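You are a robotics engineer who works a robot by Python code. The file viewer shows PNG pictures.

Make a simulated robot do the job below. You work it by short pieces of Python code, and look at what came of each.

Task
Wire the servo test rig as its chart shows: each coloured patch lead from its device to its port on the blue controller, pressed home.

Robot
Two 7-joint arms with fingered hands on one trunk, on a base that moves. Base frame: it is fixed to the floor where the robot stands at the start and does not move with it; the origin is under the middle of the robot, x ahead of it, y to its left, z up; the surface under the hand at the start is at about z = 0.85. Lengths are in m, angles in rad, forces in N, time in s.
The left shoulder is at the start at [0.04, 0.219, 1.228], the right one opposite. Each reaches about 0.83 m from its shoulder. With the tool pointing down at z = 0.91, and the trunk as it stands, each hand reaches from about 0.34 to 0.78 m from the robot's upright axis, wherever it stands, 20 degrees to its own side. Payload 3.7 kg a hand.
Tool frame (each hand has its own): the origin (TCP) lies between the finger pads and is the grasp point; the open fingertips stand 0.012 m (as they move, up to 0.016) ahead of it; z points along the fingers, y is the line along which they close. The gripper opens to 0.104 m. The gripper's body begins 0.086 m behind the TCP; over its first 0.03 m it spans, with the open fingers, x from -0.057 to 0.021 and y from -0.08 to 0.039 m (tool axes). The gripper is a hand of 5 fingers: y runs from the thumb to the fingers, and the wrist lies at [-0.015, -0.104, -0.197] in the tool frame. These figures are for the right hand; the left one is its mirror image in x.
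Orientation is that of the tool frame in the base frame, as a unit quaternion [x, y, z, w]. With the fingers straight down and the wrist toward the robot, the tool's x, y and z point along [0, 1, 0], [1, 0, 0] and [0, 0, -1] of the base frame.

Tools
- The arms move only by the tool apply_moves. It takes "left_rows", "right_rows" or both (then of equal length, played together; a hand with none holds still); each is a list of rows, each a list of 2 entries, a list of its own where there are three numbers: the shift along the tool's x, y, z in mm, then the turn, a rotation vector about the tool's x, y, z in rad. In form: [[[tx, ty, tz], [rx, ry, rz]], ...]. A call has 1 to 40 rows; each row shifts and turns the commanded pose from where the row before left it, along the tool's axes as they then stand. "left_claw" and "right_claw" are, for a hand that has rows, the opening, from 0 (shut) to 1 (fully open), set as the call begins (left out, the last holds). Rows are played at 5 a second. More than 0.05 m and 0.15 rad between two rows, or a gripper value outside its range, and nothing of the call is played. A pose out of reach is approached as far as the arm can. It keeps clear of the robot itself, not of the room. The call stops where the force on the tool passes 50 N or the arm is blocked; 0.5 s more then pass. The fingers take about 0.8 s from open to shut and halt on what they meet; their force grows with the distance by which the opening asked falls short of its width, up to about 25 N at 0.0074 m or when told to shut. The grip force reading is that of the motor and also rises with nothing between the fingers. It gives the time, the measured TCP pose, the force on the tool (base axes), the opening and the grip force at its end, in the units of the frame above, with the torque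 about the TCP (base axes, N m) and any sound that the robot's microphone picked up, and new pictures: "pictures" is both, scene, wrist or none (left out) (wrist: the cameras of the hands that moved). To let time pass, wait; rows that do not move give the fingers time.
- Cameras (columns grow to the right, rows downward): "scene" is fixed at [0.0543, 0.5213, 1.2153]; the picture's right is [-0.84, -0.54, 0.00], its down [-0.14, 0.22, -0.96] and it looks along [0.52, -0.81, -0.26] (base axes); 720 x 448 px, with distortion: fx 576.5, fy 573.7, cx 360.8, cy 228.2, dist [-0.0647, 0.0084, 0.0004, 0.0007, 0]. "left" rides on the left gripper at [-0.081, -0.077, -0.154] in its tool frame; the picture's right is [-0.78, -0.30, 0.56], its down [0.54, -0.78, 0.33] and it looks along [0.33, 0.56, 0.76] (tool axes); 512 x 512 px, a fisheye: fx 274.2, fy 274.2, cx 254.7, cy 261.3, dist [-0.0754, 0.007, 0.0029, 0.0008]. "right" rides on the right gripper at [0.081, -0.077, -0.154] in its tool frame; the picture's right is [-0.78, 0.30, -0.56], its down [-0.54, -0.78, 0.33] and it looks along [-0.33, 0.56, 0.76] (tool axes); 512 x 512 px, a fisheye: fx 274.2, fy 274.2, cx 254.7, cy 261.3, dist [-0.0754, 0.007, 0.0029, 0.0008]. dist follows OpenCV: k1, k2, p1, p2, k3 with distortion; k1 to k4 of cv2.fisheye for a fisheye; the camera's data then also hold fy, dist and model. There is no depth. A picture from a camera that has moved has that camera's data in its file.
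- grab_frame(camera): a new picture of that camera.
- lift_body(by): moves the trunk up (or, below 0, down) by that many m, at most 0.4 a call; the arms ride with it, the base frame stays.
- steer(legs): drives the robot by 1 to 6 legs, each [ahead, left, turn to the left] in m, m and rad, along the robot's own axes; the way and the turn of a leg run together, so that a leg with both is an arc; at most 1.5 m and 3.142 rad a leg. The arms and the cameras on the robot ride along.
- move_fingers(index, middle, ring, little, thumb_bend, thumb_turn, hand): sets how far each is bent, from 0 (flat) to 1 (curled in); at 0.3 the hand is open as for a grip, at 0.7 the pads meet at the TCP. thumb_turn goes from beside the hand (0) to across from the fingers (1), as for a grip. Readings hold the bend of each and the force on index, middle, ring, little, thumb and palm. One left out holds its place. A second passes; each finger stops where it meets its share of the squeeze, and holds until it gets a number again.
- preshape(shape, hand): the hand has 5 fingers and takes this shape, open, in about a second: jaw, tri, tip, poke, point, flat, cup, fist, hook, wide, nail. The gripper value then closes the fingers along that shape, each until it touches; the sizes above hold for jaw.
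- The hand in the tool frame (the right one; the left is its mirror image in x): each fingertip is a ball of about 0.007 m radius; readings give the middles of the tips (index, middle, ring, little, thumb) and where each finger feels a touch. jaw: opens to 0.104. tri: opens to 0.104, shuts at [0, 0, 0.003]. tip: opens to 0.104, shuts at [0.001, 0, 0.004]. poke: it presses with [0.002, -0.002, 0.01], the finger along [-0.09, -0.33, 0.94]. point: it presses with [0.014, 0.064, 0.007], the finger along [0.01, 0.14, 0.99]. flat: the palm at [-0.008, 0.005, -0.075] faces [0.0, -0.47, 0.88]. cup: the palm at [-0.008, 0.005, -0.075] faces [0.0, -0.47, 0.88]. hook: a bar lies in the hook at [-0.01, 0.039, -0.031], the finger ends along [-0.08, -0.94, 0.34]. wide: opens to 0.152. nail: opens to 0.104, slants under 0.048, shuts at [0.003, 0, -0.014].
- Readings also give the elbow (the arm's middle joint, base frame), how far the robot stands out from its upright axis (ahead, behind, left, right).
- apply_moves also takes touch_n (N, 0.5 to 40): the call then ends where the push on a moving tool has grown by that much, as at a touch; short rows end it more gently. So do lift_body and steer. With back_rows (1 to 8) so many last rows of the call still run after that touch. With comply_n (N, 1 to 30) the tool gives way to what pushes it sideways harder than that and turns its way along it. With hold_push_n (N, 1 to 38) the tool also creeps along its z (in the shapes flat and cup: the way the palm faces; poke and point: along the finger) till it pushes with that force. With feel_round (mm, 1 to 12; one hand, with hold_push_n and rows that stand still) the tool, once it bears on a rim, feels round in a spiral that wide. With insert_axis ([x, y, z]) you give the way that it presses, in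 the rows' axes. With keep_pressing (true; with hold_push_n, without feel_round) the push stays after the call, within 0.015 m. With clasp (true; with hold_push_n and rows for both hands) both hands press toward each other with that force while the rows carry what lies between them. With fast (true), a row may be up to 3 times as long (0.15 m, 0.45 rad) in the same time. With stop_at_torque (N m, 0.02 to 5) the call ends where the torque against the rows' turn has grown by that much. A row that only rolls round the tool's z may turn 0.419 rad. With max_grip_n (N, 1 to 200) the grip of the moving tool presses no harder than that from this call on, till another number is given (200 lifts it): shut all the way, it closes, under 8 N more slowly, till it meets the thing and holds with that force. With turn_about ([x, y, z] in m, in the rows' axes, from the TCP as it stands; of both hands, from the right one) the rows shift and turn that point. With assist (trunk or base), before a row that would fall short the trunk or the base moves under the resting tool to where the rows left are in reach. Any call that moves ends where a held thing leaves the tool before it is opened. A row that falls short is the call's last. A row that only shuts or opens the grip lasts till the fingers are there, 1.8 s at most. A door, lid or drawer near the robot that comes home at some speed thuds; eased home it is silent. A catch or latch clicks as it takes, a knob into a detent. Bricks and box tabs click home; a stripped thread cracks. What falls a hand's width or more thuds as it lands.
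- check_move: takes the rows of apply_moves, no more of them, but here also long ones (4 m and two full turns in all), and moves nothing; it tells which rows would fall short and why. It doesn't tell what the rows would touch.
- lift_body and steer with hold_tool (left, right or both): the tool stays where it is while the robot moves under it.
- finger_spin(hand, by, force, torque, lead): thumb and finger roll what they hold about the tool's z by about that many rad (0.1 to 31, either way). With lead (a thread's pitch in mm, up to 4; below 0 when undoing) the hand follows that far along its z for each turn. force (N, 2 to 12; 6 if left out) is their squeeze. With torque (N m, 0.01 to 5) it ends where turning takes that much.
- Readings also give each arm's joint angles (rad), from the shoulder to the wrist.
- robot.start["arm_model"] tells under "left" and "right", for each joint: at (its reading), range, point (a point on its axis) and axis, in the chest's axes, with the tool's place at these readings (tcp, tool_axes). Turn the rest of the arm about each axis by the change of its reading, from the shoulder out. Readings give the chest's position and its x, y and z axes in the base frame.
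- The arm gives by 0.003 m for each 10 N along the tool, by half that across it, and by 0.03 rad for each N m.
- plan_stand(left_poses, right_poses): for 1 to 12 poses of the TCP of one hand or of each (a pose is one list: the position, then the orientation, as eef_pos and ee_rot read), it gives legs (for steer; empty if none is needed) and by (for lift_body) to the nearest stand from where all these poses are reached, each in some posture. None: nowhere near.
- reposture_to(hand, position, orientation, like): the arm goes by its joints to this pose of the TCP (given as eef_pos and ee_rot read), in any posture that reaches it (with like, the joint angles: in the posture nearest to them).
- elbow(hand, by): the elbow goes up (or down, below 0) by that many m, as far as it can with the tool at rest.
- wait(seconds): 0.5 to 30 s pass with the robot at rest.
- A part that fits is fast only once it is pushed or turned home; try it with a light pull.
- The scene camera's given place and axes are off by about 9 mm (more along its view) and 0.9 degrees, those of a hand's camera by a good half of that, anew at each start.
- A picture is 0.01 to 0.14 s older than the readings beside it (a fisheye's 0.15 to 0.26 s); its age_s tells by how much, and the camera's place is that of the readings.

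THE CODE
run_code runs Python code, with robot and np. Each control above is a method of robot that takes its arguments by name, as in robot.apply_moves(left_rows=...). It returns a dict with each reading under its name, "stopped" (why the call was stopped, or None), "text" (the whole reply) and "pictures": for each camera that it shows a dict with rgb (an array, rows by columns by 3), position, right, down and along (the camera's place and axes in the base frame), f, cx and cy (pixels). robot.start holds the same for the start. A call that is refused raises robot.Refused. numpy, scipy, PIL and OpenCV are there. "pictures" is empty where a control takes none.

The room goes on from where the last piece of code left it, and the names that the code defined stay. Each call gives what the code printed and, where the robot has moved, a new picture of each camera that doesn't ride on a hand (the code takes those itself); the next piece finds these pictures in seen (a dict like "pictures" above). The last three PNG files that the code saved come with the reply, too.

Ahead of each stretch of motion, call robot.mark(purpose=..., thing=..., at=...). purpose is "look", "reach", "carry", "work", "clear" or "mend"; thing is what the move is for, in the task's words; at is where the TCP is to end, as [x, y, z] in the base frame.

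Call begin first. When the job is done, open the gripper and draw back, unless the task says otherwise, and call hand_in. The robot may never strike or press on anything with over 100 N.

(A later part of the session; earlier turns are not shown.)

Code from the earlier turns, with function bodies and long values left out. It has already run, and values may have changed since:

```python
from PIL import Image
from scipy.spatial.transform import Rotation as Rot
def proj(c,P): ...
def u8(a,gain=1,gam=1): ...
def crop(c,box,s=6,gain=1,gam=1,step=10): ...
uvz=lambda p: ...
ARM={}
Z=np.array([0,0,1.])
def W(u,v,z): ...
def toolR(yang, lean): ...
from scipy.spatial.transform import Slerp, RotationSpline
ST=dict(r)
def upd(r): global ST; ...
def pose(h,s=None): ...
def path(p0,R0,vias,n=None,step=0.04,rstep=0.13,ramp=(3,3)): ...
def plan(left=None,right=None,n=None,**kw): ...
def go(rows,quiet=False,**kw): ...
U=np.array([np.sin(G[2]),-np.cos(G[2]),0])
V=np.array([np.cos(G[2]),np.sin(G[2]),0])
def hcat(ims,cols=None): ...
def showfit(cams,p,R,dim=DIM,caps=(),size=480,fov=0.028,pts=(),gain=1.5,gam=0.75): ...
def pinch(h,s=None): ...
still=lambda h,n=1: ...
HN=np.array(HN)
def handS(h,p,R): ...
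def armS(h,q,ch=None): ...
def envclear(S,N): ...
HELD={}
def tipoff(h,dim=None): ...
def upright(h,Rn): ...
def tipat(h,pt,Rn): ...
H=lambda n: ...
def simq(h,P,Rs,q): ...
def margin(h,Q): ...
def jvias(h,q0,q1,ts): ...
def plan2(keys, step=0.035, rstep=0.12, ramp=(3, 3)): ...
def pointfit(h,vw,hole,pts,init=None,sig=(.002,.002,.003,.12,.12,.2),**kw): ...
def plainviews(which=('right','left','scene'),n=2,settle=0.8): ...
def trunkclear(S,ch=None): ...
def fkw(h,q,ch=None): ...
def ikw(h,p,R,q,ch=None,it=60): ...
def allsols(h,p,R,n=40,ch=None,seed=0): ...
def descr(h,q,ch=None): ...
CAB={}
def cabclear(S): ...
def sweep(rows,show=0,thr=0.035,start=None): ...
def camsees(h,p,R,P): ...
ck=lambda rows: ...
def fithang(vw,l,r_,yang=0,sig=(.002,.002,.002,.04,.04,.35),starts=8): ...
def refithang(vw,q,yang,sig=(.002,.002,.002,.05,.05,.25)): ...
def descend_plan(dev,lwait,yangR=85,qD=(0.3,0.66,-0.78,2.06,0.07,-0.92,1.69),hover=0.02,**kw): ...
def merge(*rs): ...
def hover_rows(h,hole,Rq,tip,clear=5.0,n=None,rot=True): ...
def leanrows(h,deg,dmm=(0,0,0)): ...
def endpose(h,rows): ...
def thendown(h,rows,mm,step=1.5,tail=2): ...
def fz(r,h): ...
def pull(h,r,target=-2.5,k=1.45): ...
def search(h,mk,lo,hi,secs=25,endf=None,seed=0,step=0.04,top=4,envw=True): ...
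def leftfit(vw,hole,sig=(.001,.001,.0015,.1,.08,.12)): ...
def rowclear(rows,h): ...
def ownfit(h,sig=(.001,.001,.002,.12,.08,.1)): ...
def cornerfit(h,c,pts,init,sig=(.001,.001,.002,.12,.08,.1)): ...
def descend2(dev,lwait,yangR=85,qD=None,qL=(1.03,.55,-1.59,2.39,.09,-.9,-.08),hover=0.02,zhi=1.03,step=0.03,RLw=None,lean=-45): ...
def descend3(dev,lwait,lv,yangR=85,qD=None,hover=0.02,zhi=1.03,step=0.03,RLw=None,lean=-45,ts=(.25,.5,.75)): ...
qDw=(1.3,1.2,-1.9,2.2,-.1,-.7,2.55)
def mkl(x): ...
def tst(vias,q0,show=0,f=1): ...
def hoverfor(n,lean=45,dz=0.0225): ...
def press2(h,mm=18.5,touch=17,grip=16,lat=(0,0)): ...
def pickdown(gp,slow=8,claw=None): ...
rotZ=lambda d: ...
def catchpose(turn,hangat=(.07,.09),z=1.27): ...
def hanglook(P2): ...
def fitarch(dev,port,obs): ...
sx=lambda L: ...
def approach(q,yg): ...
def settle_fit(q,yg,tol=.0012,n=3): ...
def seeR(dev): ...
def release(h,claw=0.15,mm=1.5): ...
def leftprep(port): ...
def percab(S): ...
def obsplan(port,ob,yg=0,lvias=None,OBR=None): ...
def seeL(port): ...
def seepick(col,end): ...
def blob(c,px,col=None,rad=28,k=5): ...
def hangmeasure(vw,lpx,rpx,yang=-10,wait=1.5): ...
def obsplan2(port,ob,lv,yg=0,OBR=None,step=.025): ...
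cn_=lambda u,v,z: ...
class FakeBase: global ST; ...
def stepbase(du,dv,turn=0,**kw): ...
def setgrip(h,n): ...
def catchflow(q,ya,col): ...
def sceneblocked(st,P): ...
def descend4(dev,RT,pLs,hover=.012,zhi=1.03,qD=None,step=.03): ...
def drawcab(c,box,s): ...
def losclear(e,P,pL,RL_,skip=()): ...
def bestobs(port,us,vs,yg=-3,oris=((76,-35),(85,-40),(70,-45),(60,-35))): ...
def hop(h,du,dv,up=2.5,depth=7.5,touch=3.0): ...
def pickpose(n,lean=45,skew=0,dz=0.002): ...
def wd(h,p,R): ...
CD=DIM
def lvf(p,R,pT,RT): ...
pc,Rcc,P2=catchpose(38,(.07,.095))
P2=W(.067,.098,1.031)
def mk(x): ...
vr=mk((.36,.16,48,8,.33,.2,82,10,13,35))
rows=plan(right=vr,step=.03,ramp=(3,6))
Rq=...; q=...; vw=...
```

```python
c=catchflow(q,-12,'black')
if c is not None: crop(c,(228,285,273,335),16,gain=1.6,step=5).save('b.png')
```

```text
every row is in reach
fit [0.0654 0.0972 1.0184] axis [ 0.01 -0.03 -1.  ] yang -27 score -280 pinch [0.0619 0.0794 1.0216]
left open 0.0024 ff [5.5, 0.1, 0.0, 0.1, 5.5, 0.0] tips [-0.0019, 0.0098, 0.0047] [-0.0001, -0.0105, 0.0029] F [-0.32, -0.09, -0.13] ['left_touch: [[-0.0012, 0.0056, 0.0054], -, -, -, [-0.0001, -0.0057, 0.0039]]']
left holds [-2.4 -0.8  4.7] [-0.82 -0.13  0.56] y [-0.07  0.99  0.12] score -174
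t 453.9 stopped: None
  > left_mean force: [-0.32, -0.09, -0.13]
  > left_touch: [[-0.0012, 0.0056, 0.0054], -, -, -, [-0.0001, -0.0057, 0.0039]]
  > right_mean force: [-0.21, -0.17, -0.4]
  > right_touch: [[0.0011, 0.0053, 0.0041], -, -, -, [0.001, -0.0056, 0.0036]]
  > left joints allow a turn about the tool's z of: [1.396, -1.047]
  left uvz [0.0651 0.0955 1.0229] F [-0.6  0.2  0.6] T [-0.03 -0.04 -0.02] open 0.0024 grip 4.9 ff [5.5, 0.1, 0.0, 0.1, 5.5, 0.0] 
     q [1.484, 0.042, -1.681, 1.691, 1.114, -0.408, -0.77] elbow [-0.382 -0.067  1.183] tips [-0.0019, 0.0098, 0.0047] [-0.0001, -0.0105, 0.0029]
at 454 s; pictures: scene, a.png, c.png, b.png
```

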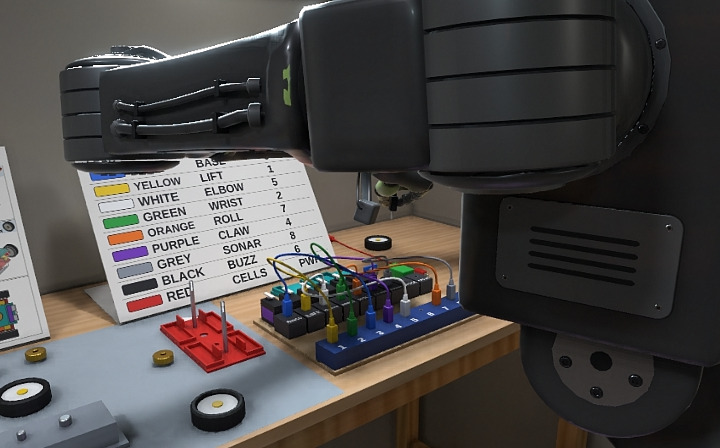

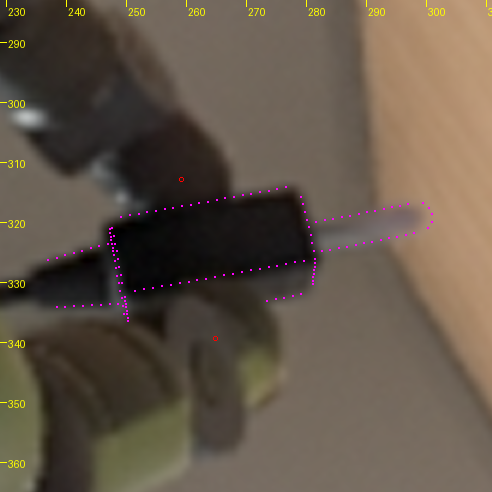

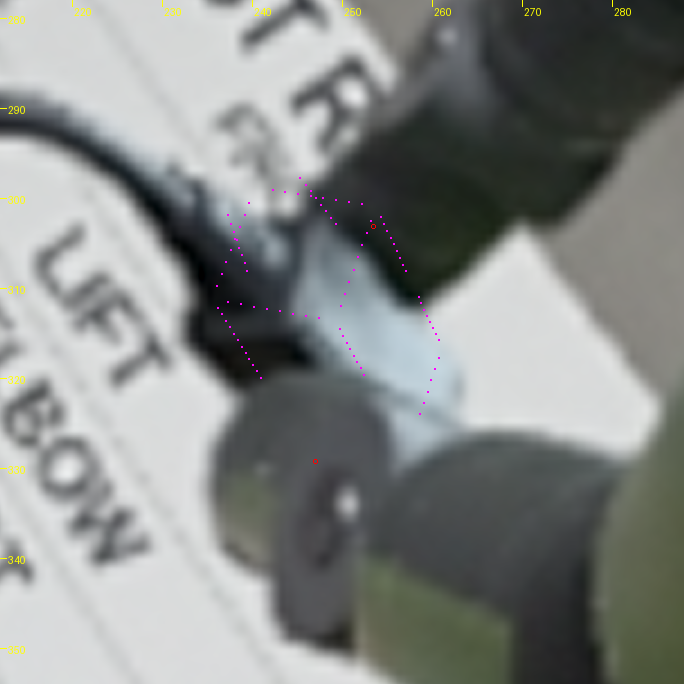

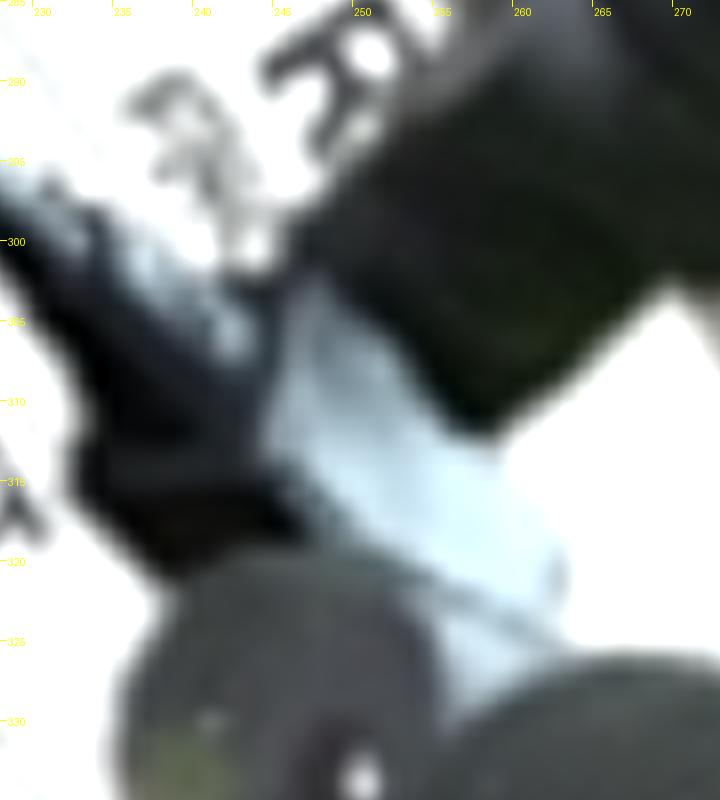

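```python
im=cornerfit('right',c,[((1,-1,-1),(247.5,302.4)),((1,1,-1),(244.6,314.4)),((-1,1,-1),(232.3,315.0)),((1,-1,1),(262.8,318.5)),('boot',(232.5,301.0))],HELD['right'],sig=(.001,.0007,.001,.08,.4,.06)); hcat(im).save('a.png')
print('lean',np.degrees(np.arccos(HELD['right'][1][2,2])))
dev='D8'; port='C6'; print(uvz(H(dev)),uvz(H(port)))
for dz in(-.005,-.015):
  for yg in(50,58,66,72,78,85):
    pT,RT=tipat('right',H(dev)+Z*dz,toolR(yg,-45)); S=handS('right',pT,RT)
    q_,ok=ikw('right',pT,RT,qDw); a=armS('right',q_)
    print(dz,yg,ok,np.round(q_,2),np.round(uvz(fkw('right',q_)[2][3]),2),envclear(np.vstack([S,a]),np.r_[HN,['arm']*len(a)])[:4],cabclear(S)[:2])
```

```text
[ 0.6 -0.3 -0.3  0.4 -0.2 -0.   0.1 -0.3  0.1 -0.1] right holds [ 1.1 -0.9  5.8] [-0.91  0.    0.43] y [-0.03 -1.   -0.06]
lean 64.83281055246951
[0.0961 0.1083 0.8798] [0.0321 0.     0.8799]
-0.005 50 True [-0.58  1.09 -0.26  2.27 -0.73 -0.82  2.97] [ 0.41 -0.24  1.08] [(0.009, 'dev', 'ring'), (0.015, 'bat', 'index'), (0.027, 'ctrl', 'palm'), (0.027, 'table', 'little')] (0.021, 'grey')
-0.005 58 True [-0.69  1.08 -0.08  2.22 -0.73 -0.57  2.96] [ 0.41 -0.25  1.08] [(0.007, 'dev', 'little'), (0.014, 'bat', 'index'), (0.027, 'sonar', 'index'), (0.027, 'table', 'little')] (0.022, 'grey')
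-0.005 66 True [-0.74  1.08  0.03  2.16 -0.75 -0.33  2.97] [ 0.41 -0.26  1.09] [(0.009, 'dev', 'ring'), (0.014, 'bat', 'index'), (0.026, 'sonar', 'index'), (0.027, 'table', 'little')] (0.024, 'grey')
-0.005 72 True [-0.74  1.07  0.09  2.1  -0.77 -0.15  2.97] [ 0.41 -0.26  1.09] [(0.01, 'dev', 'ring'), (0.014, 'bat', 'index'), (0.025, 'sonar', 'index'), (0.027, 'table', 'little')] (0.025, 'grey')
-0.005 78 True [-0.71  1.05  0.13  2.04 -0.79  0.02  2.97] [ 0.41 -0.26  1.08] [(0.01, 'dev', 'ring'), (0.011, 'bat', 'ring'), (0.023, 'sonar', 'index'), (0.027, 'table', 'little')] (0.026, 'grey')
-0.005 85 True [-0.65  1.05  0.14  1.95 -0.75  0.22  2.92] [ 0.41 -0.25  1.08] [(0.009, 'bat', 'ring'), (0.01, 'dev', 'ring'), (0.022, 'sonar', 'index'), (0.027, 'table', 'little')] (0.027, 'grey')
-0.015 50 True [-0.57  1.06 -0.27  2.24 -0.76 -0.8   2.97] [ 0.4  -0.25  1.07] [(-0.001, 'dev', 'ring'), (0.008, 'bat', 'index'), (0.017, 'table', 'little'), (0.02, 'ctrl', 'palm')] (0.021, 'grey')
-0.015 58 True [-0.67  1.05 -0.11  2.19 -0.76 -0.55  2.96] [ 0.41 -0.26  1.08] [(-0.001, 'dev', 'ring'), (0.007, 'bat', 'index'), (0.017, 'table', 'little'), (0.027, 'sonar', 'index')] (0.022, 'grey')
-0.015 66 True [-0.71  1.05  0.    2.13 -0.78 -0.31  2.97] [ 0.41 -0.26  1.08] [(-0.0, 'dev', 'ring'), (0.006, 'bat', 'index'), (0.017, 'table', 'little'), (0.026, 'sonar', 'index')] (0.024, 'grey')
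-0.015 72 True [-0.71  1.03  0.06  2.07 -0.8  -0.13  2.97] [ 0.41 -0.26  1.08] [(0.001, 'dev', 'ring'), (0.005, 'bat', 'index'), (0.017, 'table', 'little'), (0.025, 'sonar', 'index')] (0.025, 'grey')
-0.015 78 True [-0.68  1.02  0.1   2.01 -0.82  0.05  2.97] [ 0.41 -0.26  1.07] [(0.001, 'dev', 'ring'), (0.005, 'bat', 'index'), (0.017, 'table', 'little'), (0.023, 'sonar', 'index')] (0.026, 'grey')
-0.015 85 True [-0.62  1.01  0.12  1.93 -0.8   0.24  2.93] [ 0.4  -0.26  1.07] [(0.002, 'dev', 'ring'), (0.004, 'bat', 'ring'), (0.017, 'table', 'little'), (0.022, 'sonar', 'index')] (0.027, 'grey')
at 454 s; pictures: a.png
```

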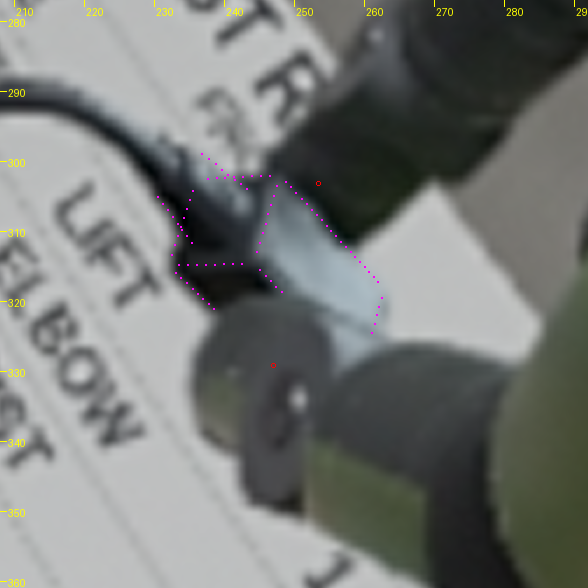

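```python
print(ARM['right']['rng'].T)
for yg in(72,80):
    pT,RT=tipat('right',H(dev)-Z*.005,toolR(yg,-45))
    pin_=pT+RT@pinch('right'); D=Rot.from_rotvec(RT[:,1]*np.radians(-17)).as_matrix(); R2=D@RT; p2=pin_+D@(pT-pin_)-Z*.01
    print('yg',yg,'lean2 %.0f'%np.degrees(np.arccos(-R2[2,2])),envclear(handS('right',p2,R2),HN)[:3])
    for nm,(p_,R_) in dict(a=(pT,RT),b=(p2,R2)).items():
        print(' ',nm)
        for q_ in allsols('right',p_,R_)[:10]:
            q_=np.array(q_[-1] if isinstance(q_,tuple) else q_); print('    ',np.round(q_,2),'mg %.2f'%margin('right',q_[None]).min(),np.round(uvz(fkw('right',q_)[2][3]),2))
```

```text
[[-1.1519 -0.4014 -2.5656  0.0349 -2.8623 -2.0071 -3.002 ]
 [ 2.9671  2.5656  2.5656  2.5133  2.8623  2.0071  3.002 ]]
yg 72 lean2 48 [(0.004, 'dev', 'index'), (0.007, 'bat', 'index'), (0.025, 'sonar', 'index')]
  a
     [-0.09 -0.19  0.87  2.1  -2.09  1.34 -2.97] mg 0.03 [ 0.08 -0.28  0.9 ]
     [-0.24 -0.05  0.72  2.1   1.12 -1.15  0.28] mg 0.35 [ 0.14 -0.31  0.9 ]
     [-0.56  1.47 -0.36  2.1  -1.23 -0.55 -2.6 ] mg 0.40 [ 0.42 -0.17  1.17]
     [ 0.13 -0.33  1.09  2.1   0.93 -1.57  0.02] mg 0.07 [ 0.02 -0.23  0.91]
     [-0.55  0.47  0.37  2.1  -1.92  0.54 -2.53] mg 0.41 [ 0.3  -0.34  0.96]
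     [2.9  1.63 2.44 2.1  1.91 0.59 0.57] mg 0.07 [ 0.42 -0.16  1.18]
     [-0.73  1.01  0.12  2.1   2.75  0.12 -0.58] mg 0.11 [ 0.41 -0.27  1.07]
     [-0.76  1.21  0.02  2.1   2.04  0.28  0.25] mg 0.39 [ 0.42 -0.23  1.12]
     [-0.71  0.93  0.16  2.1   0.31 -0.11  1.81] mg 0.41 [ 0.4  -0.29  1.06]
     [ 1.53  1.51 -2.54  2.1  -1.22 -0.69 -2.52] mg 0.03 [ 0.42 -0.14  1.19]
  b
     [-0.08 -0.16  0.75  2.22 -2.42  1.4  -2.91] mg 0.09 [ 0.09 -0.28  0.9 ]
     [ 1.26  1.56 -2.1   2.22 -0.51 -0.57  2.95] mg 0.05 [ 0.42 -0.15  1.2 ]
     [-0.56  0.72  0.25  2.22  0.65 -0.66  1.18] mg 0.29 [ 0.35 -0.3   1.  ]
     [-0.95  1.82 -0.03  2.22 -0.7  -0.72 -2.97] mg 0.03 [ 0.4  -0.1   1.24]
     [ 0.18 -0.37  1.01  2.22  0.59 -1.61 -0.05] mg 0.03 [ 0.01 -0.22  0.92]
     [ 1.38 -0.31  2.22  2.22 -0.22 -1.87 -1.26] mg 0.09 [-0.04  0.01  1.14]
     [-0.47  0.48  0.35  2.22 -2.38  0.83 -2.26] mg 0.29 [ 0.3  -0.32  0.96]
     [ 2.93  1.59  2.52  2.22  2.65  0.55 -0.23] mg 0.03 [ 0.42 -0.15  1.19]
     [ 0.64  1.56 -1.48  2.22 -0.5  -0.56  2.94] mg 0.06 [ 0.42 -0.15  1.19]
     [-0.54  1.53 -0.28  2.22  2.68  0.54 -0.27] mg 0.19 [ 0.42 -0.16  1.19]
yg 80 lean2 48 [(0.004, 'dev', 'index'), (0.008, 'bat', 'index'), (0.023, 'sonar', 'index')]
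  a
     [-0.11 -0.04  0.8   2.01 -1.97  1.37 -2.97] mg 0.03 [ 0.13 -0.27  0.9 ]
     [-0.4   0.34  0.5   2.01  1.39 -0.87  0.33] mg 0.50 [ 0.26 -0.32  0.93]
     [-0.68  0.99  0.17  2.01 -1.17  0.14 -2.97] mg 0.03 [ 0.4  -0.27  1.07]
     [ 1.58  0.18  2.54  2.01 -0.74 -1.93 -1.65] mg 0.03 [0.1  0.06 1.2 ]
     [-0.64  1.47 -0.22  2.01 -1.61 -0.4  -2.25] mg 0.50 [ 0.43 -0.17  1.17]
     [ 0.38 -0.32  1.31  2.01  0.81 -1.87 -0.16] mg 0.08 [ 0.01 -0.16  0.93]
     [-0.51  0.55  0.38  2.01 -1.65  0.63 -2.76] mg 0.24 [ 0.32 -0.32  0.97]
     [2.86 1.62 2.51 2.01 1.57 0.47 0.88] mg 0.05 [ 0.42 -0.16  1.18]
     [ 1.57  1.52 -2.53  2.01  1.61  0.55  0.89] mg 0.03 [ 0.42 -0.14  1.2 ]
     [-0.26  0.12  0.65  2.01  1.28 -1.14  0.26] mg 0.50 [ 0.19 -0.3   0.91]
  b
     [-0.06 -0.07  0.75  2.15 -2.31  1.47 -2.97] mg 0.03 [ 0.11 -0.26  0.9 ]
     [ 1.33 -0.28  2.13  2.15  2.83  1.95  1.85] mg 0.03 [-0.03  0.01  1.13]
     [-0.54  0.76  0.29  2.15  0.96 -0.65  0.88] mg 0.36 [ 0.36 -0.29  1.01]
     [-0.8   1.73 -0.1   2.15 -0.83 -0.47 -2.97] mg 0.03 [ 0.41 -0.12  1.23]
     [ 0.22 -0.29  1.03  2.15  0.65 -1.73 -0.11] mg 0.11 [ 0.03 -0.2   0.91]
     [ 1.26 -0.32  2.06  2.15 -0.23 -1.98 -1.19] mg 0.03 [-0.04  0.    1.11]
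     [-0.45  0.56  0.36  2.15 -2.15  0.83 -2.45] mg 0.36 [ 0.32 -0.3   0.97]
     [ 2.94  1.56  2.54  2.15  2.5   0.36 -0.11] mg 0.03 [ 0.42 -0.15  1.2 ]
     [-0.54  1.6  -0.28  2.15  2.47  0.37 -0.07] mg 0.36 [ 0.42 -0.15  1.21]
     [-0.17  0.07  0.64  2.15  0.9  -1.32  0.3 ] mg 0.36 [ 0.16 -0.28  0.9 ]
at 454 s; pictures: none, as the robot has not moved
```

```python
pl_,Rl_=pose('left')
for yg in(0,-3,-6,-10):
    pT,RT=tipat('left',H(port)-Z*.015,toolR(yg,-55)); S=handS('left',pT,RT); q_,ok=ikw('left',pT,RT,np.array([.8,0,-1.7,1.9,-.1,-.9,-.1])); a=armS('left',q_)
    pc_={k:round(float((np.linalg.norm(S[:,None,:3]-CAB[k][None],axis=2)-S[:,3:4]-.002).min()),3) for k in('white','orange','grey','purple')}
    print(yg,ok,np.round(q_,2),'lean %.0f'%np.degrees(np.arccos(-RT[2,2])),pc_,'trunk %.3f'%trunkclear(np.vstack([S,a[6:]])),envclear(np.vstack([S,a]),np.r_[HN,['arm']*len(a)])[:3])
lw=W(.04,-.025,.97); RLw=upright('left',toolR(-12,-55)); pL=lw-RLw@tipoff('left'); sl=Slerp([0,1],Rot.from_matrix([Rl_,RLw]))
lv=[(W(.055,.07,1.035),sl(.3).as_matrix()),(W(.045,.03,1.04),sl(.6).as_matrix()),(W(uvz(pL)[0]+.005,uvz(pL)[1]+.015,1.035),sl(.9).as_matrix())]
for yg in(60,68):
    rows=descend3(dev,lw,lv,yangR=yg,qD=(1.3,1.55,-2.1,2.15,2.0,0.7,0.4),hover=.012,RLw=RLw); st=sweep(rows,show=3); print(ck(rows))
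    p,R=pose('right'); out=[]
    for t,rv in rows['right_rows']: p=p+R@np.array(t)/1000; R=R@Rot.from_rotvec(rv).as_matrix(); out.append(uvz(p))
    print(np.round(out[::3],3).tolist())
    print('left cam sees',camsees('left',*st['left'][:2],H(dev)),'scene',sceneblocked(st,H(dev)+Z*.01))
```

```text
0 True [ 0.74  0.13 -1.67  1.98 -0.22 -0.92 -0.04] lean 56 {'white': 0.01, 'orange': 0.01, 'grey': 0.037, 'purple': 0.036} trunk 0.038 [(0.006, 'ctrl', 'thumb'), (0.036, 'table', 'thumb'), (0.076, 'dev', 'thumb')]
-3 True [ 0.77  0.15 -1.68  1.98 -0.18 -0.86 -0.05] lean 56 {'white': 0.009, 'orange': 0.011, 'grey': 0.038, 'purple': 0.034} trunk 0.046 [(0.006, 'ctrl', 'thumb'), (0.036, 'table', 'thumb'), (0.075, 'dev', 'thumb')]
-6 True [ 0.8   0.17 -1.68  1.98 -0.14 -0.8  -0.07] lean 56 {'white': 0.008, 'orange': 0.012, 'grey': 0.039, 'purple': 0.032} trunk 0.054 [(0.006, 'ctrl', 'thumb'), (0.036, 'table', 'thumb'), (0.075, 'dev', 'thumb')]
-10 True [ 0.85  0.19 -1.7   1.98 -0.08 -0.71 -0.1 ] lean 56 {'white': 0.006, 'orange': 0.013, 'grey': 0.041, 'purple': 0.03} trunk 0.066 [(0.006, 'ctrl', 'thumb'), (0.036, 'table', 'thumb'), (0.074, 'dev', 'thumb')]
   0 True sep 0.245 [ 1.56  1.61 -1.    2.01  2.09 -0.86 -0.13] [ 1.48  0.04 -1.68  1.69  1.1  -0.41 -0.76]
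   3 True sep 0.204 [ 1.46  1.65 -1.12  2.11  2.21 -0.58 -0.1 ] [ 1.39  0.08 -1.58  1.82  0.87 -0.55 -0.57]
   6 True sep 0.175 [ 1.38  1.7  -1.3   2.2   2.42 -0.25 -0.16] [ 1.27  0.12 -1.51  1.99  0.65 -0.72 -0.4 ]
   9 True sep 0.166 [ 1.51  1.75 -1.66  2.3   2.59  0.02 -0.21] [ 1.16  0.11 -1.49  2.13  0.45 -0.9  -0.27]
   12 True sep 0.164 [ 1.43  1.8  -1.77  2.39  2.69  0.29 -0.17] [ 1.09  0.09 -1.5   2.2   0.33 -1.   -0.2 ]
   15 True sep 0.158 [ 1.35  1.87 -1.86  2.48  2.78  0.53 -0.13] [ 1.05  0.08 -1.52  2.23  0.27 -1.04 -0.18]
   18 True sep 0.159 [ 1.36  1.68 -2.22  2.36  2.38  0.76  0.2 ] [ 1.01  0.11 -1.55  2.22  0.22 -1.01 -0.18]
   21 True sep 0.168 [ 1.3   1.5  -2.32  2.26  2.24  0.92  0.36] [ 0.99  0.12 -1.57  2.21  0.19 -0.98 -0.18]
  rows 22 near: [(0.019, 'r:wall', 'arm', 14), (0.02, 'r:dev', 'little', 21), (0.023, 'r:lead', 'grey', 'thumb', 21), (0.029, 'r:bat', 'index', 21), (0.03, 'r:sonar', 'index', 21)]
  end right [ 1.3   1.5  -2.32  2.26  2.24  0.92  0.36] elbow [ 0.42 -0.14  1.19] min margin 0.04
  end left [ 0.99  0.12 -1.57  2.21  0.19 -0.98 -0.18] elbow [-0.39 -0.12  1.04] min margin 0.28
  sep [0.24 0.2  0.17 0.17 0.16 0.16 0.16 0.17]
every row is in reach
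[[0.092, 0.135, 1.264], [0.056, 0.131, 1.23], [0.043, 0.131, 1.19], [0.049, 0.132, 1.146], [0.072, 0.131, 1.101], [0.112, 0.115, 1.05], [0.112, 0.107, 0.962], [0.102, 0.106, 0.919]]
left cam sees [346. 321.] scene [-0.007, 0.157]
   0 True sep 0.244 [ 1.56  1.61 -1.    2.01  2.09 -0.87 -0.13] [ 1.48  0.04 -1.67  1.69  1.1  -0.41 -0.76]
   3 True sep 0.197 [ 1.46  1.65 -1.12  2.09  2.18 -0.62 -0.08] [ 1.38  0.08 -1.58  1.82  0.86 -0.55 -0.56]
   6 True sep 0.163 [ 1.36  1.72 -1.29  2.17  2.33 -0.33 -0.07] [ 1.27  0.12 -1.51  2.    0.63 -0.73 -0.39]
   9 True sep 0.157 [ 1.37  1.77 -1.54  2.25  2.5  -0.08 -0.1 ] [ 1.15  0.1  -1.49  2.15  0.42 -0.92 -0.25]
   12 True sep 0.158 [ 1.27  1.83 -1.64  2.34  2.59  0.16 -0.04] [ 1.08  0.09 -1.51  2.21  0.31 -1.01 -0.19]
   15 True sep 0.156 [ 1.27  1.85 -1.87  2.38  2.56  0.39  0.08] [ 1.04  0.09 -1.53  2.23  0.25 -1.03 -0.17]
   18 True sep 0.164 [ 1.34  1.65 -2.23  2.23  2.12  0.61  0.42] [ 1.    0.12 -1.56  2.22  0.2  -0.99 -0.18]
   20 True sep 0.169 [ 1.31  1.56 -2.28  2.19  2.07  0.7   0.47] [ 0.99  0.12 -1.57  2.21  0.19 -0.98 -0.18]
  rows 21 near: [(0.019, 'r:wall', 'arm', 15), (0.022, 'r:dev', 'little', 20), (0.024, 'r:lead', 'grey', 'thumb', 20), (0.028, 'r:bat', 'ring', 20), (0.029, 'r:sonar', 'index', 20), (0.034, 'l:trunk', 15)]
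  end right [ 1.31  1.56 -2.28  2.19  2.07  0.7   0.47] elbow [ 0.42 -0.15  1.2 ] min margin 0.13
  end left [ 0.99  0.12 -1.57  2.21  0.19 -0.98 -0.18] elbow [-0.39 -0.12  1.04] min margin 0.28
  sep [0.24 0.2  0.16 0.16 0.16 0.16 0.16]
every row is in reach
[[0.093, 0.136, 1.263], [0.066, 0.134, 1.221], [0.057, 0.133, 1.172], [0.065, 0.131, 1.123], [0.088, 0.125, 1.08], [0.117, 0.111, 1.02], [0.108, 0.107, 0.94]]
left cam sees [346. 321.] scene [-0.007, 0.165]
at 454 s; pictures: scene
```

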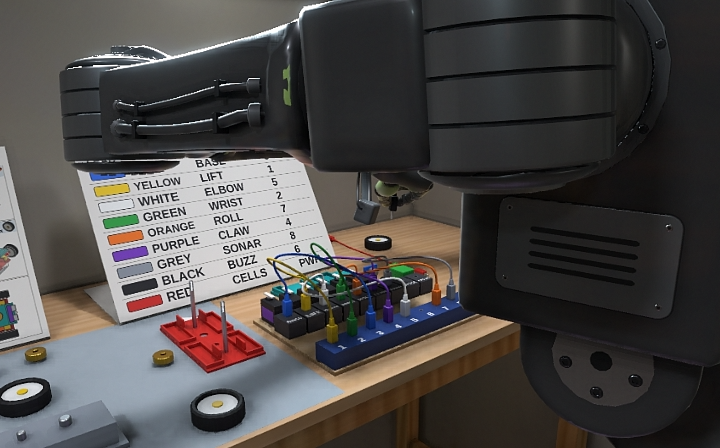

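```python
def descend5(dev,RT,pLs,qD,bow=(.015,.03,.03),hover=.012,zhi=1.02,step=.03):
    q0=np.array(ST['right_joint angles']); pT=H(dev)+Z*hover-RT@tipoff('right'); pHi=pT.copy(); pHi[2]=zhi; pHi+=U*0.012+V*0.015
    qT,ok=ikw('right',pT,RT,qD); qH,ok2=ikw('right',pHi,RT,qT); vj=[(p+V*b,R) for (p,R),b in zip(jvias('right',q0,qH,(.25,.5,.75)),bow)]
    return plan2(dict(right=vj+[(pHi,RT),(pT,RT)],left=pLs),step=step,rstep=0.11)
lHi=pL.copy(); lHi[2]=1.025; lHi+=U*.005
RT=upright('right',toolR(70,-45))
rows=descend5(dev,RT,lv+[(lHi,RLw),(pL,RLw)],(1.3,1.55,-2.1,2.15,2.0,0.7,0.4)); st=sweep(rows,show=3); print(ck(rows)); rowsD=rows
p,R,q_=st['right']
def chainsim(p,R,q_,vias,label,step=.02):
    P,Rs=path(p,R,vias,step=step); Q,ok=simq('right',P,Rs,q_); wl=min(envclear(armS('right',k),['arm']*30)[0][0] for k in Q)
    print(label,ok,len(P),'end',np.round(Q[-1],2),'mg %.2f'%margin('right',Q).min(),'dq %.2f'%np.abs(np.diff(Q,axis=0)).max(),'armclear %.3f'%wl); return P[-1],Rs[-1],Q[-1]
p,R,q_=chainsim(p,R,q_,[(p-Z*.017,R)],'in')
pin_=p+R@pinch('right'); D=Rot.from_rotvec(R[:,1]*np.radians(-15)).as_matrix()
p,R,q_=chainsim(p,R,q_,[(pin_+D@(p-pin_),D@R)],'lean')
p,R,q_=chainsim(p,R,q_,[(p-Z*.011,R)],'press')
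ob=bestobs(port,np.arange(.12,.26,.02),np.arange(0.06,.2,.02),yg=-3,oris=((76,-35),(85,-40),(70,-45),(60,-35),(55,-20),(100,-40)))
for o in sorted([o for o in ob if o[0]>4.5 and o[5]<250],key=lambda o:o[6])[:14]: print([float(x) if not isinstance(x,tuple) else x for x in o])
for o in[(W(.17,.14,.955),toolR(76,-35)),(W(.17,.15,.955),toolR(85,-40))]:
    a=chainsim(p,R,q_,[(p-R[:,2]*.025,R),o],'obs')
    prd,Rrd=pickpose('redB',50,-17,.0225)
    b=chainsim(*a,[(W(.19,.3,.97),toolR(130,5)),(prd+Z*.03-V*.02,Rrd),(prd,Rrd)],'red',step=.03)
```

```text
0 True sep 0.244 [ 1.56  1.6  -1.    2.01  2.08 -0.87 -0.13] [ 1.48  0.04 -1.67  1.69  1.1  -0.41 -0.76]
   3 True sep 0.201 [ 1.45  1.6  -1.12  2.03  2.16 -0.64 -0.08] [ 1.38  0.08 -1.58  1.82  0.86 -0.56 -0.56]
   6 True sep 0.183 [ 1.33  1.62 -1.26  2.04  2.31 -0.37 -0.06] [ 1.26  0.12 -1.51  2.01  0.62 -0.74 -0.38]
   9 True sep 0.189 [ 1.28  1.66 -1.47  2.11  2.55 -0.1  -0.13] [ 1.13  0.1  -1.49  2.16  0.41 -0.94 -0.24]
   12 True sep 0.183 [ 1.28  1.75 -1.66  2.23  2.64  0.15 -0.05] [ 1.07  0.09 -1.51  2.22  0.3  -1.02 -0.19]
   15 True sep 0.161 [ 1.4   1.79 -2.06  2.31  2.39  0.38  0.2 ] [ 1.03  0.09 -1.54  2.22  0.24 -1.02 -0.17]
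   18 True sep 0.168 [ 1.42  1.6  -2.35  2.18  2.03  0.62  0.5 ] [ 1.    0.12 -1.57  2.21  0.2  -0.98 -0.18]
   19 True sep 0.169 [ 1.41  1.57 -2.36  2.17  2.02  0.65  0.52] [ 0.99  0.12 -1.57  2.21  0.19 -0.98 -0.18]
  rows 20 near: [(0.02, 'r:wall', 'arm', 14), (0.022, 'r:dev', 'little', 19), (0.025, 'r:lead', 'grey', 'thumb', 19), (0.027, 'r:bat', 'ring', 19), (0.029, 'r:sonar', 'index', 19)]
  end right [ 1.41  1.57 -2.36  2.17  2.02  0.65  0.52] elbow [ 0.42 -0.15  1.2 ] min margin 0.19
  end left [ 0.99  0.12 -1.57  2.21  0.19 -0.98 -0.18] elbow [-0.39 -0.12  1.04] min margin 0.28
  sep [0.24 0.2  0.18 0.19 0.18 0.16 0.17]
every row is in reach
in True 3 end [ 1.38  1.51 -2.39  2.12  1.98  0.72  0.57] mg 0.17 dq 0.03 armclear 0.036
lean True 5 end [ 1.48  1.57 -2.32  2.25  2.61  0.6  -0.15] mg 0.18 dq 0.25 armclear 0.035
press True 3 end [ 1.46  1.54 -2.34  2.22  2.55  0.62 -0.08] mg 0.22 dq 0.04 armclear 0.036
[5.4, 0.12, 0.14, 0.95, (55, -20), 245.0, 0.26]
[5.5, 0.12, 0.14, 0.97, (55, -20), 239.0, 0.28]
[5.4, 0.14, 0.18, 0.95, (100, -40), 241.0, 0.31]
[6.8, 0.16, 0.18, 0.95, (100, -40), 241.0, 0.32]
[5.0, 0.12, 0.2, 0.97, (100, -40), 249.0, 0.32]
[7.9, 0.18, 0.18, 0.95, (100, -40), 241.0, 0.33]
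[6.4, 0.14, 0.2, 0.97, (100, -40), 247.0, 0.33]
[8.6, 0.2, 0.18, 0.95, (100, -40), 242.0, 0.34]
[7.4, 0.16, 0.2, 0.97, (100, -40), 247.0, 0.34]
[5.6, 0.2, 0.16, 0.95, (100, -40), 229.0, 0.34]
[7.9, 0.18, 0.2, 0.97, (100, -40), 247.0, 0.35]
[6.5, 0.22, 0.16, 0.95, (100, -40), 231.0, 0.35]
[5.5, 0.18, 0.18, 0.97, (100, -40), 235.0, 0.35]
[8.5, 0.2, 0.2, 0.97, (100, -40), 248.0, 0.36]
obs True 9 end [-0.15  1.99 -0.6   2.18  2.83  0.32 -0.16] mg 0.03 dq 0.81 armclear 0.022
red False 22 end [-1.12  2.21  0.45  1.3   2.83 -0.14 -1.61] mg 0.03 dq 0.51 armclear 0.064
obs True 9 end [ 0.16  1.81 -0.79  2.03  2.83  0.01 -0.35] mg 0.03 dq 0.51 armclear 0.022
red False 21 end [-1.12  2.21  0.44  1.34  2.83 -0.06 -1.71] mg 0.03 dq 0.42 armclear 0.041
at 454 s; pictures: scene
```

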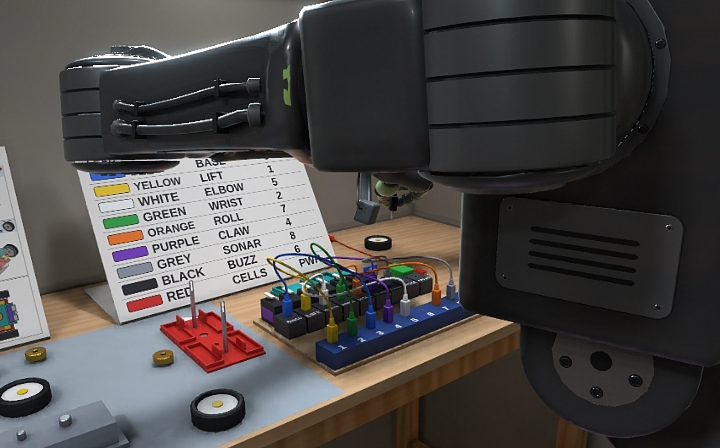

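```python
qpress=q_.copy(); ppress,Rpress=p.copy(),R.copy()
for nm,(p_,R_) in dict(obs=(W(.16,.18,.95),toolR(100,-40)),obs2=(W(.17,.2,.96),toolR(110,-35)),red=pickpose('redB',50,-17,.0225),red2=pickpose('redB',46,-10,.0225)).items():
    print(nm,'wd %.3f'%wd('right',p_,R_))
    S=allsols('right',p_,R_,n=60); S.sort(key=lambda q:np.abs(q-qpress)[3:].sum())
    for q2 in S[:12]: print('   ',descr('right',q2))
```

```text
obs wd 0.422
    [-0.44  1.66 -0.03  1.75  2.55 -0.38 -0.26] elbow [ 0.42 -0.14  1.23] margin 0.31 clear (0.041, 'wall') trunk 0.29
    [ 2.14  1.57 -2.54  1.75  2.32 -0.44 -0.09] elbow [ 0.42 -0.15  1.21] margin 0.03 clear (0.037, 'wall') trunk 0.29
    [-0.98  1.57  0.58  1.75  2.32 -0.44 -0.08] elbow [ 0.42 -0.15  1.21] margin 0.17 clear (0.037, 'wall') trunk 0.29
    [ 0.45  1.57 -0.84  1.75  2.32 -0.44 -0.08] elbow [ 0.42 -0.15  1.2 ] margin 0.54 clear (0.037, 'wall') trunk 0.29
    [-0.21  1.17  0.19  1.75  1.72 -0.84  0.23] elbow [ 0.4  -0.18  1.09] margin 0.76 clear (0.053, 'wall') trunk 0.27
    [-0.79  2.36 -0.39  1.75  1.33  0.74  1.44] elbow [ 0.29 -0.03  1.35] margin 0.20 clear (0.16, 'wall') trunk 0.23
    [2.14 0.45 2.54 1.75 1.66 1.14 1.41] elbow [0.2  0.02 1.35] margin 0.03 clear (0.16, 'wall') trunk 0.19
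    [1.97 0.26 2.37 1.75 1.85 1.4  1.46] elbow [0.13 0.05 1.32] margin 0.20 clear (0.16, 'wall') trunk 0.18
    [1.67 0.04 2.07 1.75 2.17 1.77 1.63] elbow [0.06 0.06 1.23] margin 0.24 clear (0.16, 'wall') trunk 0.17
    [-0.04  0.84  0.35  1.75  1.44 -1.2   0.24] elbow [ 0.35 -0.18  1.01] margin 0.76 clear (0.107, 'wall') trunk 0.23
    [ 1.46 -0.05  1.86  1.75  2.39  1.95  1.79] elbow [0.04 0.05 1.17] margin 0.06 clear (0.16, 'wall') trunk 0.16
    [ 0.15  0.53  0.55  1.75  1.17 -1.56  0.14] elbow [ 0.27 -0.15  0.95] margin 0.45 clear (0.061, 'table') trunk 0.17
obs2 wd 0.458
    [ 2.09  1.43 -2.48  1.58  2.52 -0.6  -0.36] elbow [ 0.41 -0.11  1.23] margin 0.08 clear (0.051, 'wall') trunk 0.29
    [-1.1   1.7   0.71  1.58  2.5  -0.61 -0.34] elbow [ 0.41 -0.11  1.22] margin 0.05 clear (0.051, 'wall') trunk 0.29
    [-0.89  1.75  0.45  1.58  2.63 -0.58 -0.44] elbow [ 0.4  -0.11  1.24] margin 0.23 clear (0.055, 'wall') trunk 0.28
    [ 0.36  1.41 -0.53  1.58  2.1  -0.78 -0.1 ] elbow [ 0.41 -0.13  1.16] margin 0.76 clear (0.047, 'wall') trunk 0.29
    [ 0.13  1.23 -0.09  1.58  1.84 -0.98  0.  ] elbow [ 0.4  -0.14  1.11] margin 0.93 clear (0.059, 'wall') trunk 0.27
    [2.13 0.44 2.53 1.58 1.48 1.14 1.48] elbow [0.19 0.03 1.35] margin 0.03 clear (0.15, 'wall') trunk 0.19
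    [1.93 0.23 2.3  1.58 1.75 1.45 1.49] elbow [0.13 0.05 1.31] margin 0.27 clear (0.15, 'wall') trunk 0.18
    [-0.88  2.5  -0.43  1.58  1.21  0.9   1.54] elbow [ 0.25 -0.    1.36] margin 0.07 clear (0.15, 'wall') trunk 0.21
    [1.64 0.05 1.98 1.58 2.1  1.79 1.62] elbow [0.07 0.06 1.23] margin 0.22 clear (0.15, 'wall') trunk 0.17
    [ 0.22  0.79  0.32  1.58  1.38 -1.45  0.02] elbow [ 0.32 -0.13  1.  ] margin 0.55 clear (0.096, 'table') trunk 0.22
    [ 1.47 -0.    1.79  1.58  2.31  1.94  1.74] elbow [0.05 0.05 1.18] margin 0.06 clear (0.15, 'wall') trunk 0.16
    [ 0.41  0.46  0.59  1.58  1.01 -1.82 -0.12] elbow [ 0.23 -0.09  0.96] margin 0.19 clear (0.049, 'table') trunk 0.16
red wd 0.591
    [1.41 0.26 2.26 0.65 2.38 0.88 0.23] elbow [0.13 0.06 1.15] margin 0.30 clear (0.104, 'wheel') trunk 0.19
    [1.33 0.21 1.99 0.65 2.6  0.94 0.33] elbow [0.12 0.05 1.13] margin 0.26 clear (0.104, 'wheel') trunk 0.18
    [1.48 0.33 2.53 0.65 2.15 0.8  0.14] elbow [0.15 0.06 1.17] margin 0.03 clear (0.104, 'wheel') trunk 0.20
    [1.24 0.19 1.72 0.65 2.82 0.98 0.44] elbow [0.12 0.05 1.11] margin 0.04 clear (0.104, 'wheel') trunk 0.17
    [ 1.48  0.69 -2.54  0.65  0.92  0.41  0.17] elbow [0.24 0.04 1.17] margin 0.03 clear (0.104, 'wheel') trunk 0.23
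    [ 1.43  0.73 -2.35  0.65  0.67  0.37  0.27] elbow [0.25 0.03 1.17] margin 0.22 clear (0.104, 'wheel') trunk 0.23
    [ 1.21  0.81 -1.63  0.65  2.74 -0.35 -2.32] elbow [0.27 0.02 1.13] margin 0.12 clear (0.104, 'wheel') trunk 0.23
    [ 1.3   0.79 -1.88  0.65 -0.03  0.33  0.62] elbow [0.26 0.02 1.14] margin 0.61 clear (0.104, 'wheel') trunk 0.23
    [ 0.98  0.76 -0.92  0.65  1.91 -0.48 -2.01] elbow [0.26 0.   1.09] margin 0.61 clear (0.104, 'wheel') trunk 0.22
    [ 0.87  0.66 -0.48  0.65  1.51 -0.61 -1.97] elbow [ 0.24 -0.    1.06] margin 0.61 clear (0.104, 'wheel') trunk 0.21
    [ 0.84  0.57 -0.15  0.65  1.23 -0.72 -2.01] elbow [ 0.22 -0.    1.05] margin 0.61 clear (0.104, 'wheel') trunk 0.19
    [ 0.84  0.48  0.14  0.65  0.99 -0.81 -2.07] elbow [0.2  0.   1.04] margin 0.61 clear (0.104, 'ctrl') trunk 0.18
red2 wd 0.610
    [1.29 0.41 2.08 0.28 2.35 0.94 0.5 ] elbow [0.18 0.05 1.12] margin 0.24 clear (0.111, 'wheel') trunk 0.20
    [1.24 0.4  1.74 0.28 2.68 0.97 0.55] elbow [0.18 0.04 1.12] margin 0.18 clear (0.111, 'wheel') trunk 0.20
    [1.31 0.43 2.29 0.28 2.15 0.91 0.47] elbow [0.19 0.05 1.13] margin 0.24 clear (0.111, 'wheel') trunk 0.20
    [1.34 0.45 2.52 0.28 1.92 0.88 0.45] elbow [0.19 0.05 1.13] margin 0.05 clear (0.111, 'wheel') trunk 0.21
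    [ 1.34  0.61 -2.53  0.28  0.64  0.72  0.52] elbow [0.22 0.04 1.14] margin 0.04 clear (0.111, 'wheel') trunk 0.21
    [ 1.32  0.63 -2.32  0.28  0.41  0.71  0.56] elbow [0.22 0.04 1.13] margin 0.24 clear (0.111, 'wheel') trunk 0.22
    [ 1.18  0.66 -1.34  0.28  2.52 -0.72 -2.39] elbow [0.22 0.03 1.12] margin 0.24 clear (0.111, 'wheel') trunk 0.21
    [ 1.21  0.66 -1.58  0.28 -0.38  0.7   0.71] elbow [0.23 0.03 1.12] margin 0.25 clear (0.111, 'wheel') trunk 0.22
    [ 1.14  0.65 -1.09  0.28  2.26 -0.74 -2.36] elbow [0.22 0.03 1.11] margin 0.24 clear (0.111, 'wheel') trunk 0.21
    [ 1.08  0.59 -0.48  0.28  1.66 -0.82 -2.31] elbow [0.22 0.03 1.1 ] margin 0.24 clear (0.111, 'wheel') trunk 0.21
    [ 1.06  0.56 -0.18  0.28  1.37 -0.86 -2.32] elbow [0.21 0.03 1.1 ] margin 0.24 clear (0.111, 'wheel') trunk 0.21
    [ 1.06  0.51  0.2   0.28  1.01 -0.91 -2.34] elbow [0.2  0.03 1.1 ] margin 0.24 clear (0.111, 'wheel') trunk 0.20
at 454 s; pictures: none, as the robot has not moved
```

```python
robot.mark(purpose='carry',thing='black lead to BUZZ',at=[float(x) for x in H(dev)-Z*.015-RT@tipoff('right')])
r=go(rowsD)
vw,q,Rq,tip=seeR(dev)
hcat([Image.fromarray(u8(vw[k]['rgb'])) for k in('right','left')]).save('c.png')
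```

```text
t 458.3 stopped: None
  > left_touch: [[-0.0014, 0.0045, 0.0034], -, -, -, [0.0005, -0.0056, 0.0036]]
  > right_touch: [[0.0019, 0.0059, 0.0043], -, -, -, [0.0, -0.0067, 0.0027]]
  > left joints allow a turn about the tool's z of: [1.745, -0.873]
  > right joints allow a turn about the tool's z of: [0.349, -5.411]
  right uvz [0.1002 0.1085 0.9211] F [ 0.  -0.4 -0.7] T [0.01 0.   0.  ] open 0.0042 grip 8.8 ff [8.7, 0.1, 0.0, 0.0, 8.8, 0.0] 
     q [0.855, 1.569, -1.798, 2.178, 2.044, 0.651, 0.485] elbow [ 0.422 -0.157  1.2  ] tips [0.0035, 0.0088, 0.0049] [0.0009, -0.0108, 0.0023]
  left uvz [ 0.0411 -0.0295  1.0001] F [ 0.3 -0.  -0.4] T [ 0.01 -0.02  0.  ] open 0.0037 grip 5.3 ff [5.8, 0.0, 0.0, 0.0, 5.6, 0.1] 
     q [0.988, 0.124, -1.566, 2.224, 0.188, -0.991, -0.178] elbow [-0.394 -0.126  1.038] tips [-0.0006, 0.01, 0.0052] [-0.0001, -0.0105, 0.0029]
  cam [-1.3 -1.1 -0.6  0.1 -0.6  1.2] C6(0.95 2.8,0.3 r0.4) D4(0.98 1.7,1.0 r0.1) D5(0.96 1.8,0.9 r0.1) D6(0.96 2.3,0.9 r0.3) D7(0.96 1.8,1.2 r0.3)
  cam [ 0.7 -0.4  0.3  1.9  0.6 -1.1] C6(0.98 -0.8,1.2 r0.1) C7(0.99 -0.7,0.9 r0.2) C8(0.99 -0.6,1.0 r0.1) C9(0.98 -0.5,1.1 r0.2) D4(0.98 -0.7,1.2 r0.1) D5(0.96 -0.8,1.2 r0.1) D6(0.82 -0.9,0.8 r0.3) D7(0.97 -0.7,1.2 r0.1) D8(0.85 -0.6,1.1 r0.2) D9(0.74 -1.0,0.2 r0.8)
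right axis [-0.003  0.002 -1.   ] | tip-hole mm [-2.7  1.2 15.5] | in tool [ 1.1 -0.9  5.8] [-0.91  0.    0.43] y [-0.03 -1.   -0.06]
at 458 s; pictures: scene, a.png, b.png, c.png
```

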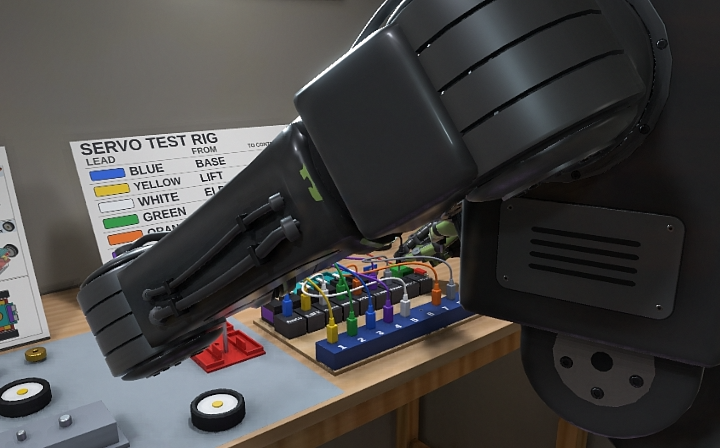

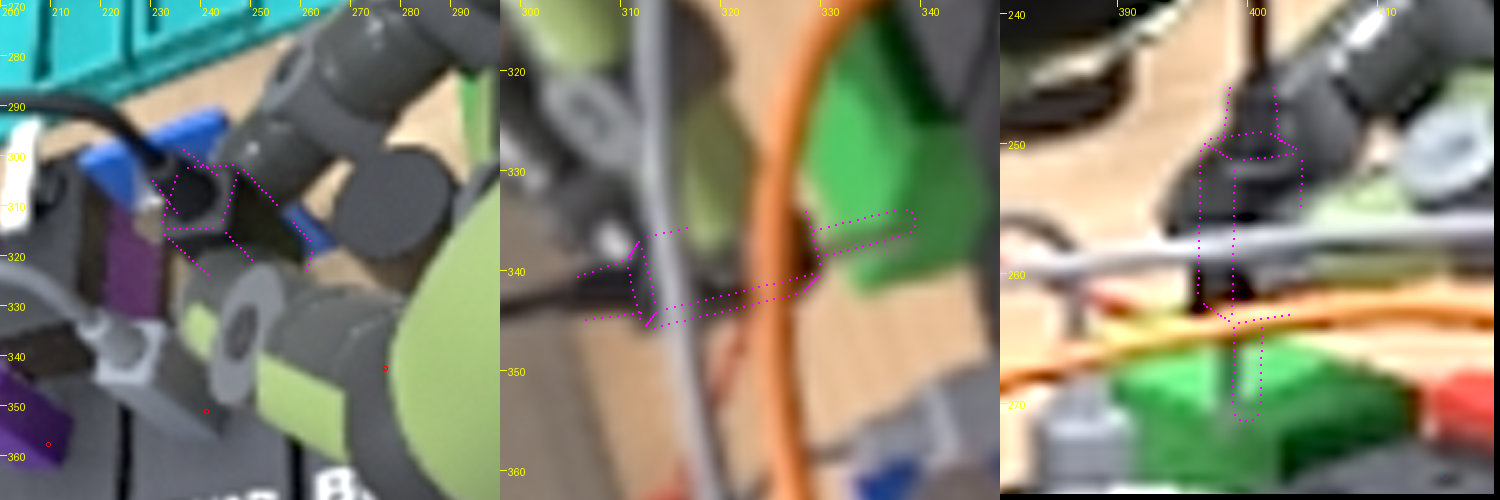

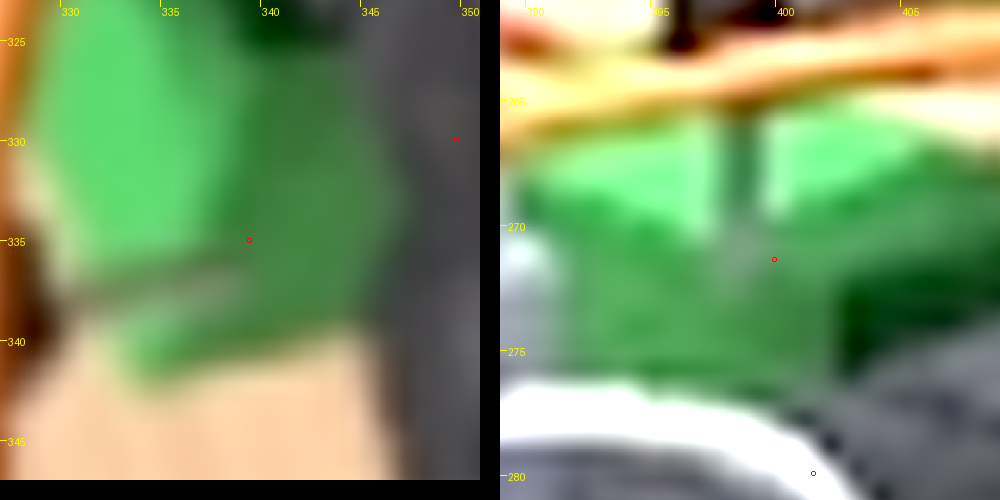

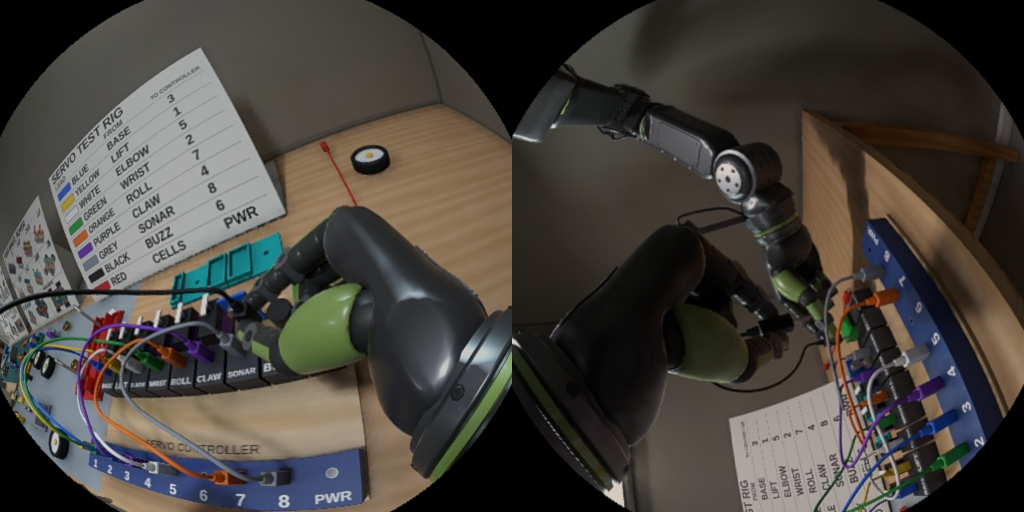

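```python
q,Rq,tip=pointfit('right',vw,dev,[('left','tip',(338.3,336.7),.5),('left','neck',(329.7,338.3),.6),('scene','tip',(398.5,271.8),.5),('scene','neck',(398.9,264.3),.5),('scene','boot',(400.7,245.0),.6),('left','boot',(304.5,342.5),1.2),
  ('right',(1,-1,-1),(247.0,302.4),1.0),('right',(1,1,-1),(244.0,314.6),1.0),('right',(-1,1,-1),(232.0,315.0),1.0)],sig=(.002,.002,.002,.08,.08,.05),store=False)
print(uvz(np.array(vw['left']['position'])), proj(vw['left'],H(dev)), proj(vw['scene'],H(dev)))
crop(vw['left'],(335,305,375,345),20,gain=2.0,step=5).save('b.png')
```

```text
resid [('l', 'tip', [(0.7), (0.1)]), ('l', 'neck', [(-0.4), (0.5)]), ('s', 'tip', [(0.3), (-1.0)]), ('s', 'neck', [(0.3), (-1.1)]), ('s', 'boot', [(-0.4), (0.3)]), ('l', 'boot', [(1.1), (0.7)]), ('r', (1, -1, -1), [(0.9), (0.1)]), ('r', (1, 1, -1), [(0.3), (0.4)]), ('r', (-1, 1, -1), [(-0.2), (0.1)])]
right axis [-0.044  0.014 -0.999] | tip-hole mm [-4.8  2.  14.9] | in tool [ 1.  -0.7  7. ] [-0.89 -0.    0.46] y [-0.03 -1.   -0.07]
[-0.063  -0.1843  1.0087] [349.804  329.9684] [401.5523 279.9584]
at 458 s; pictures: a.png, b.png
```

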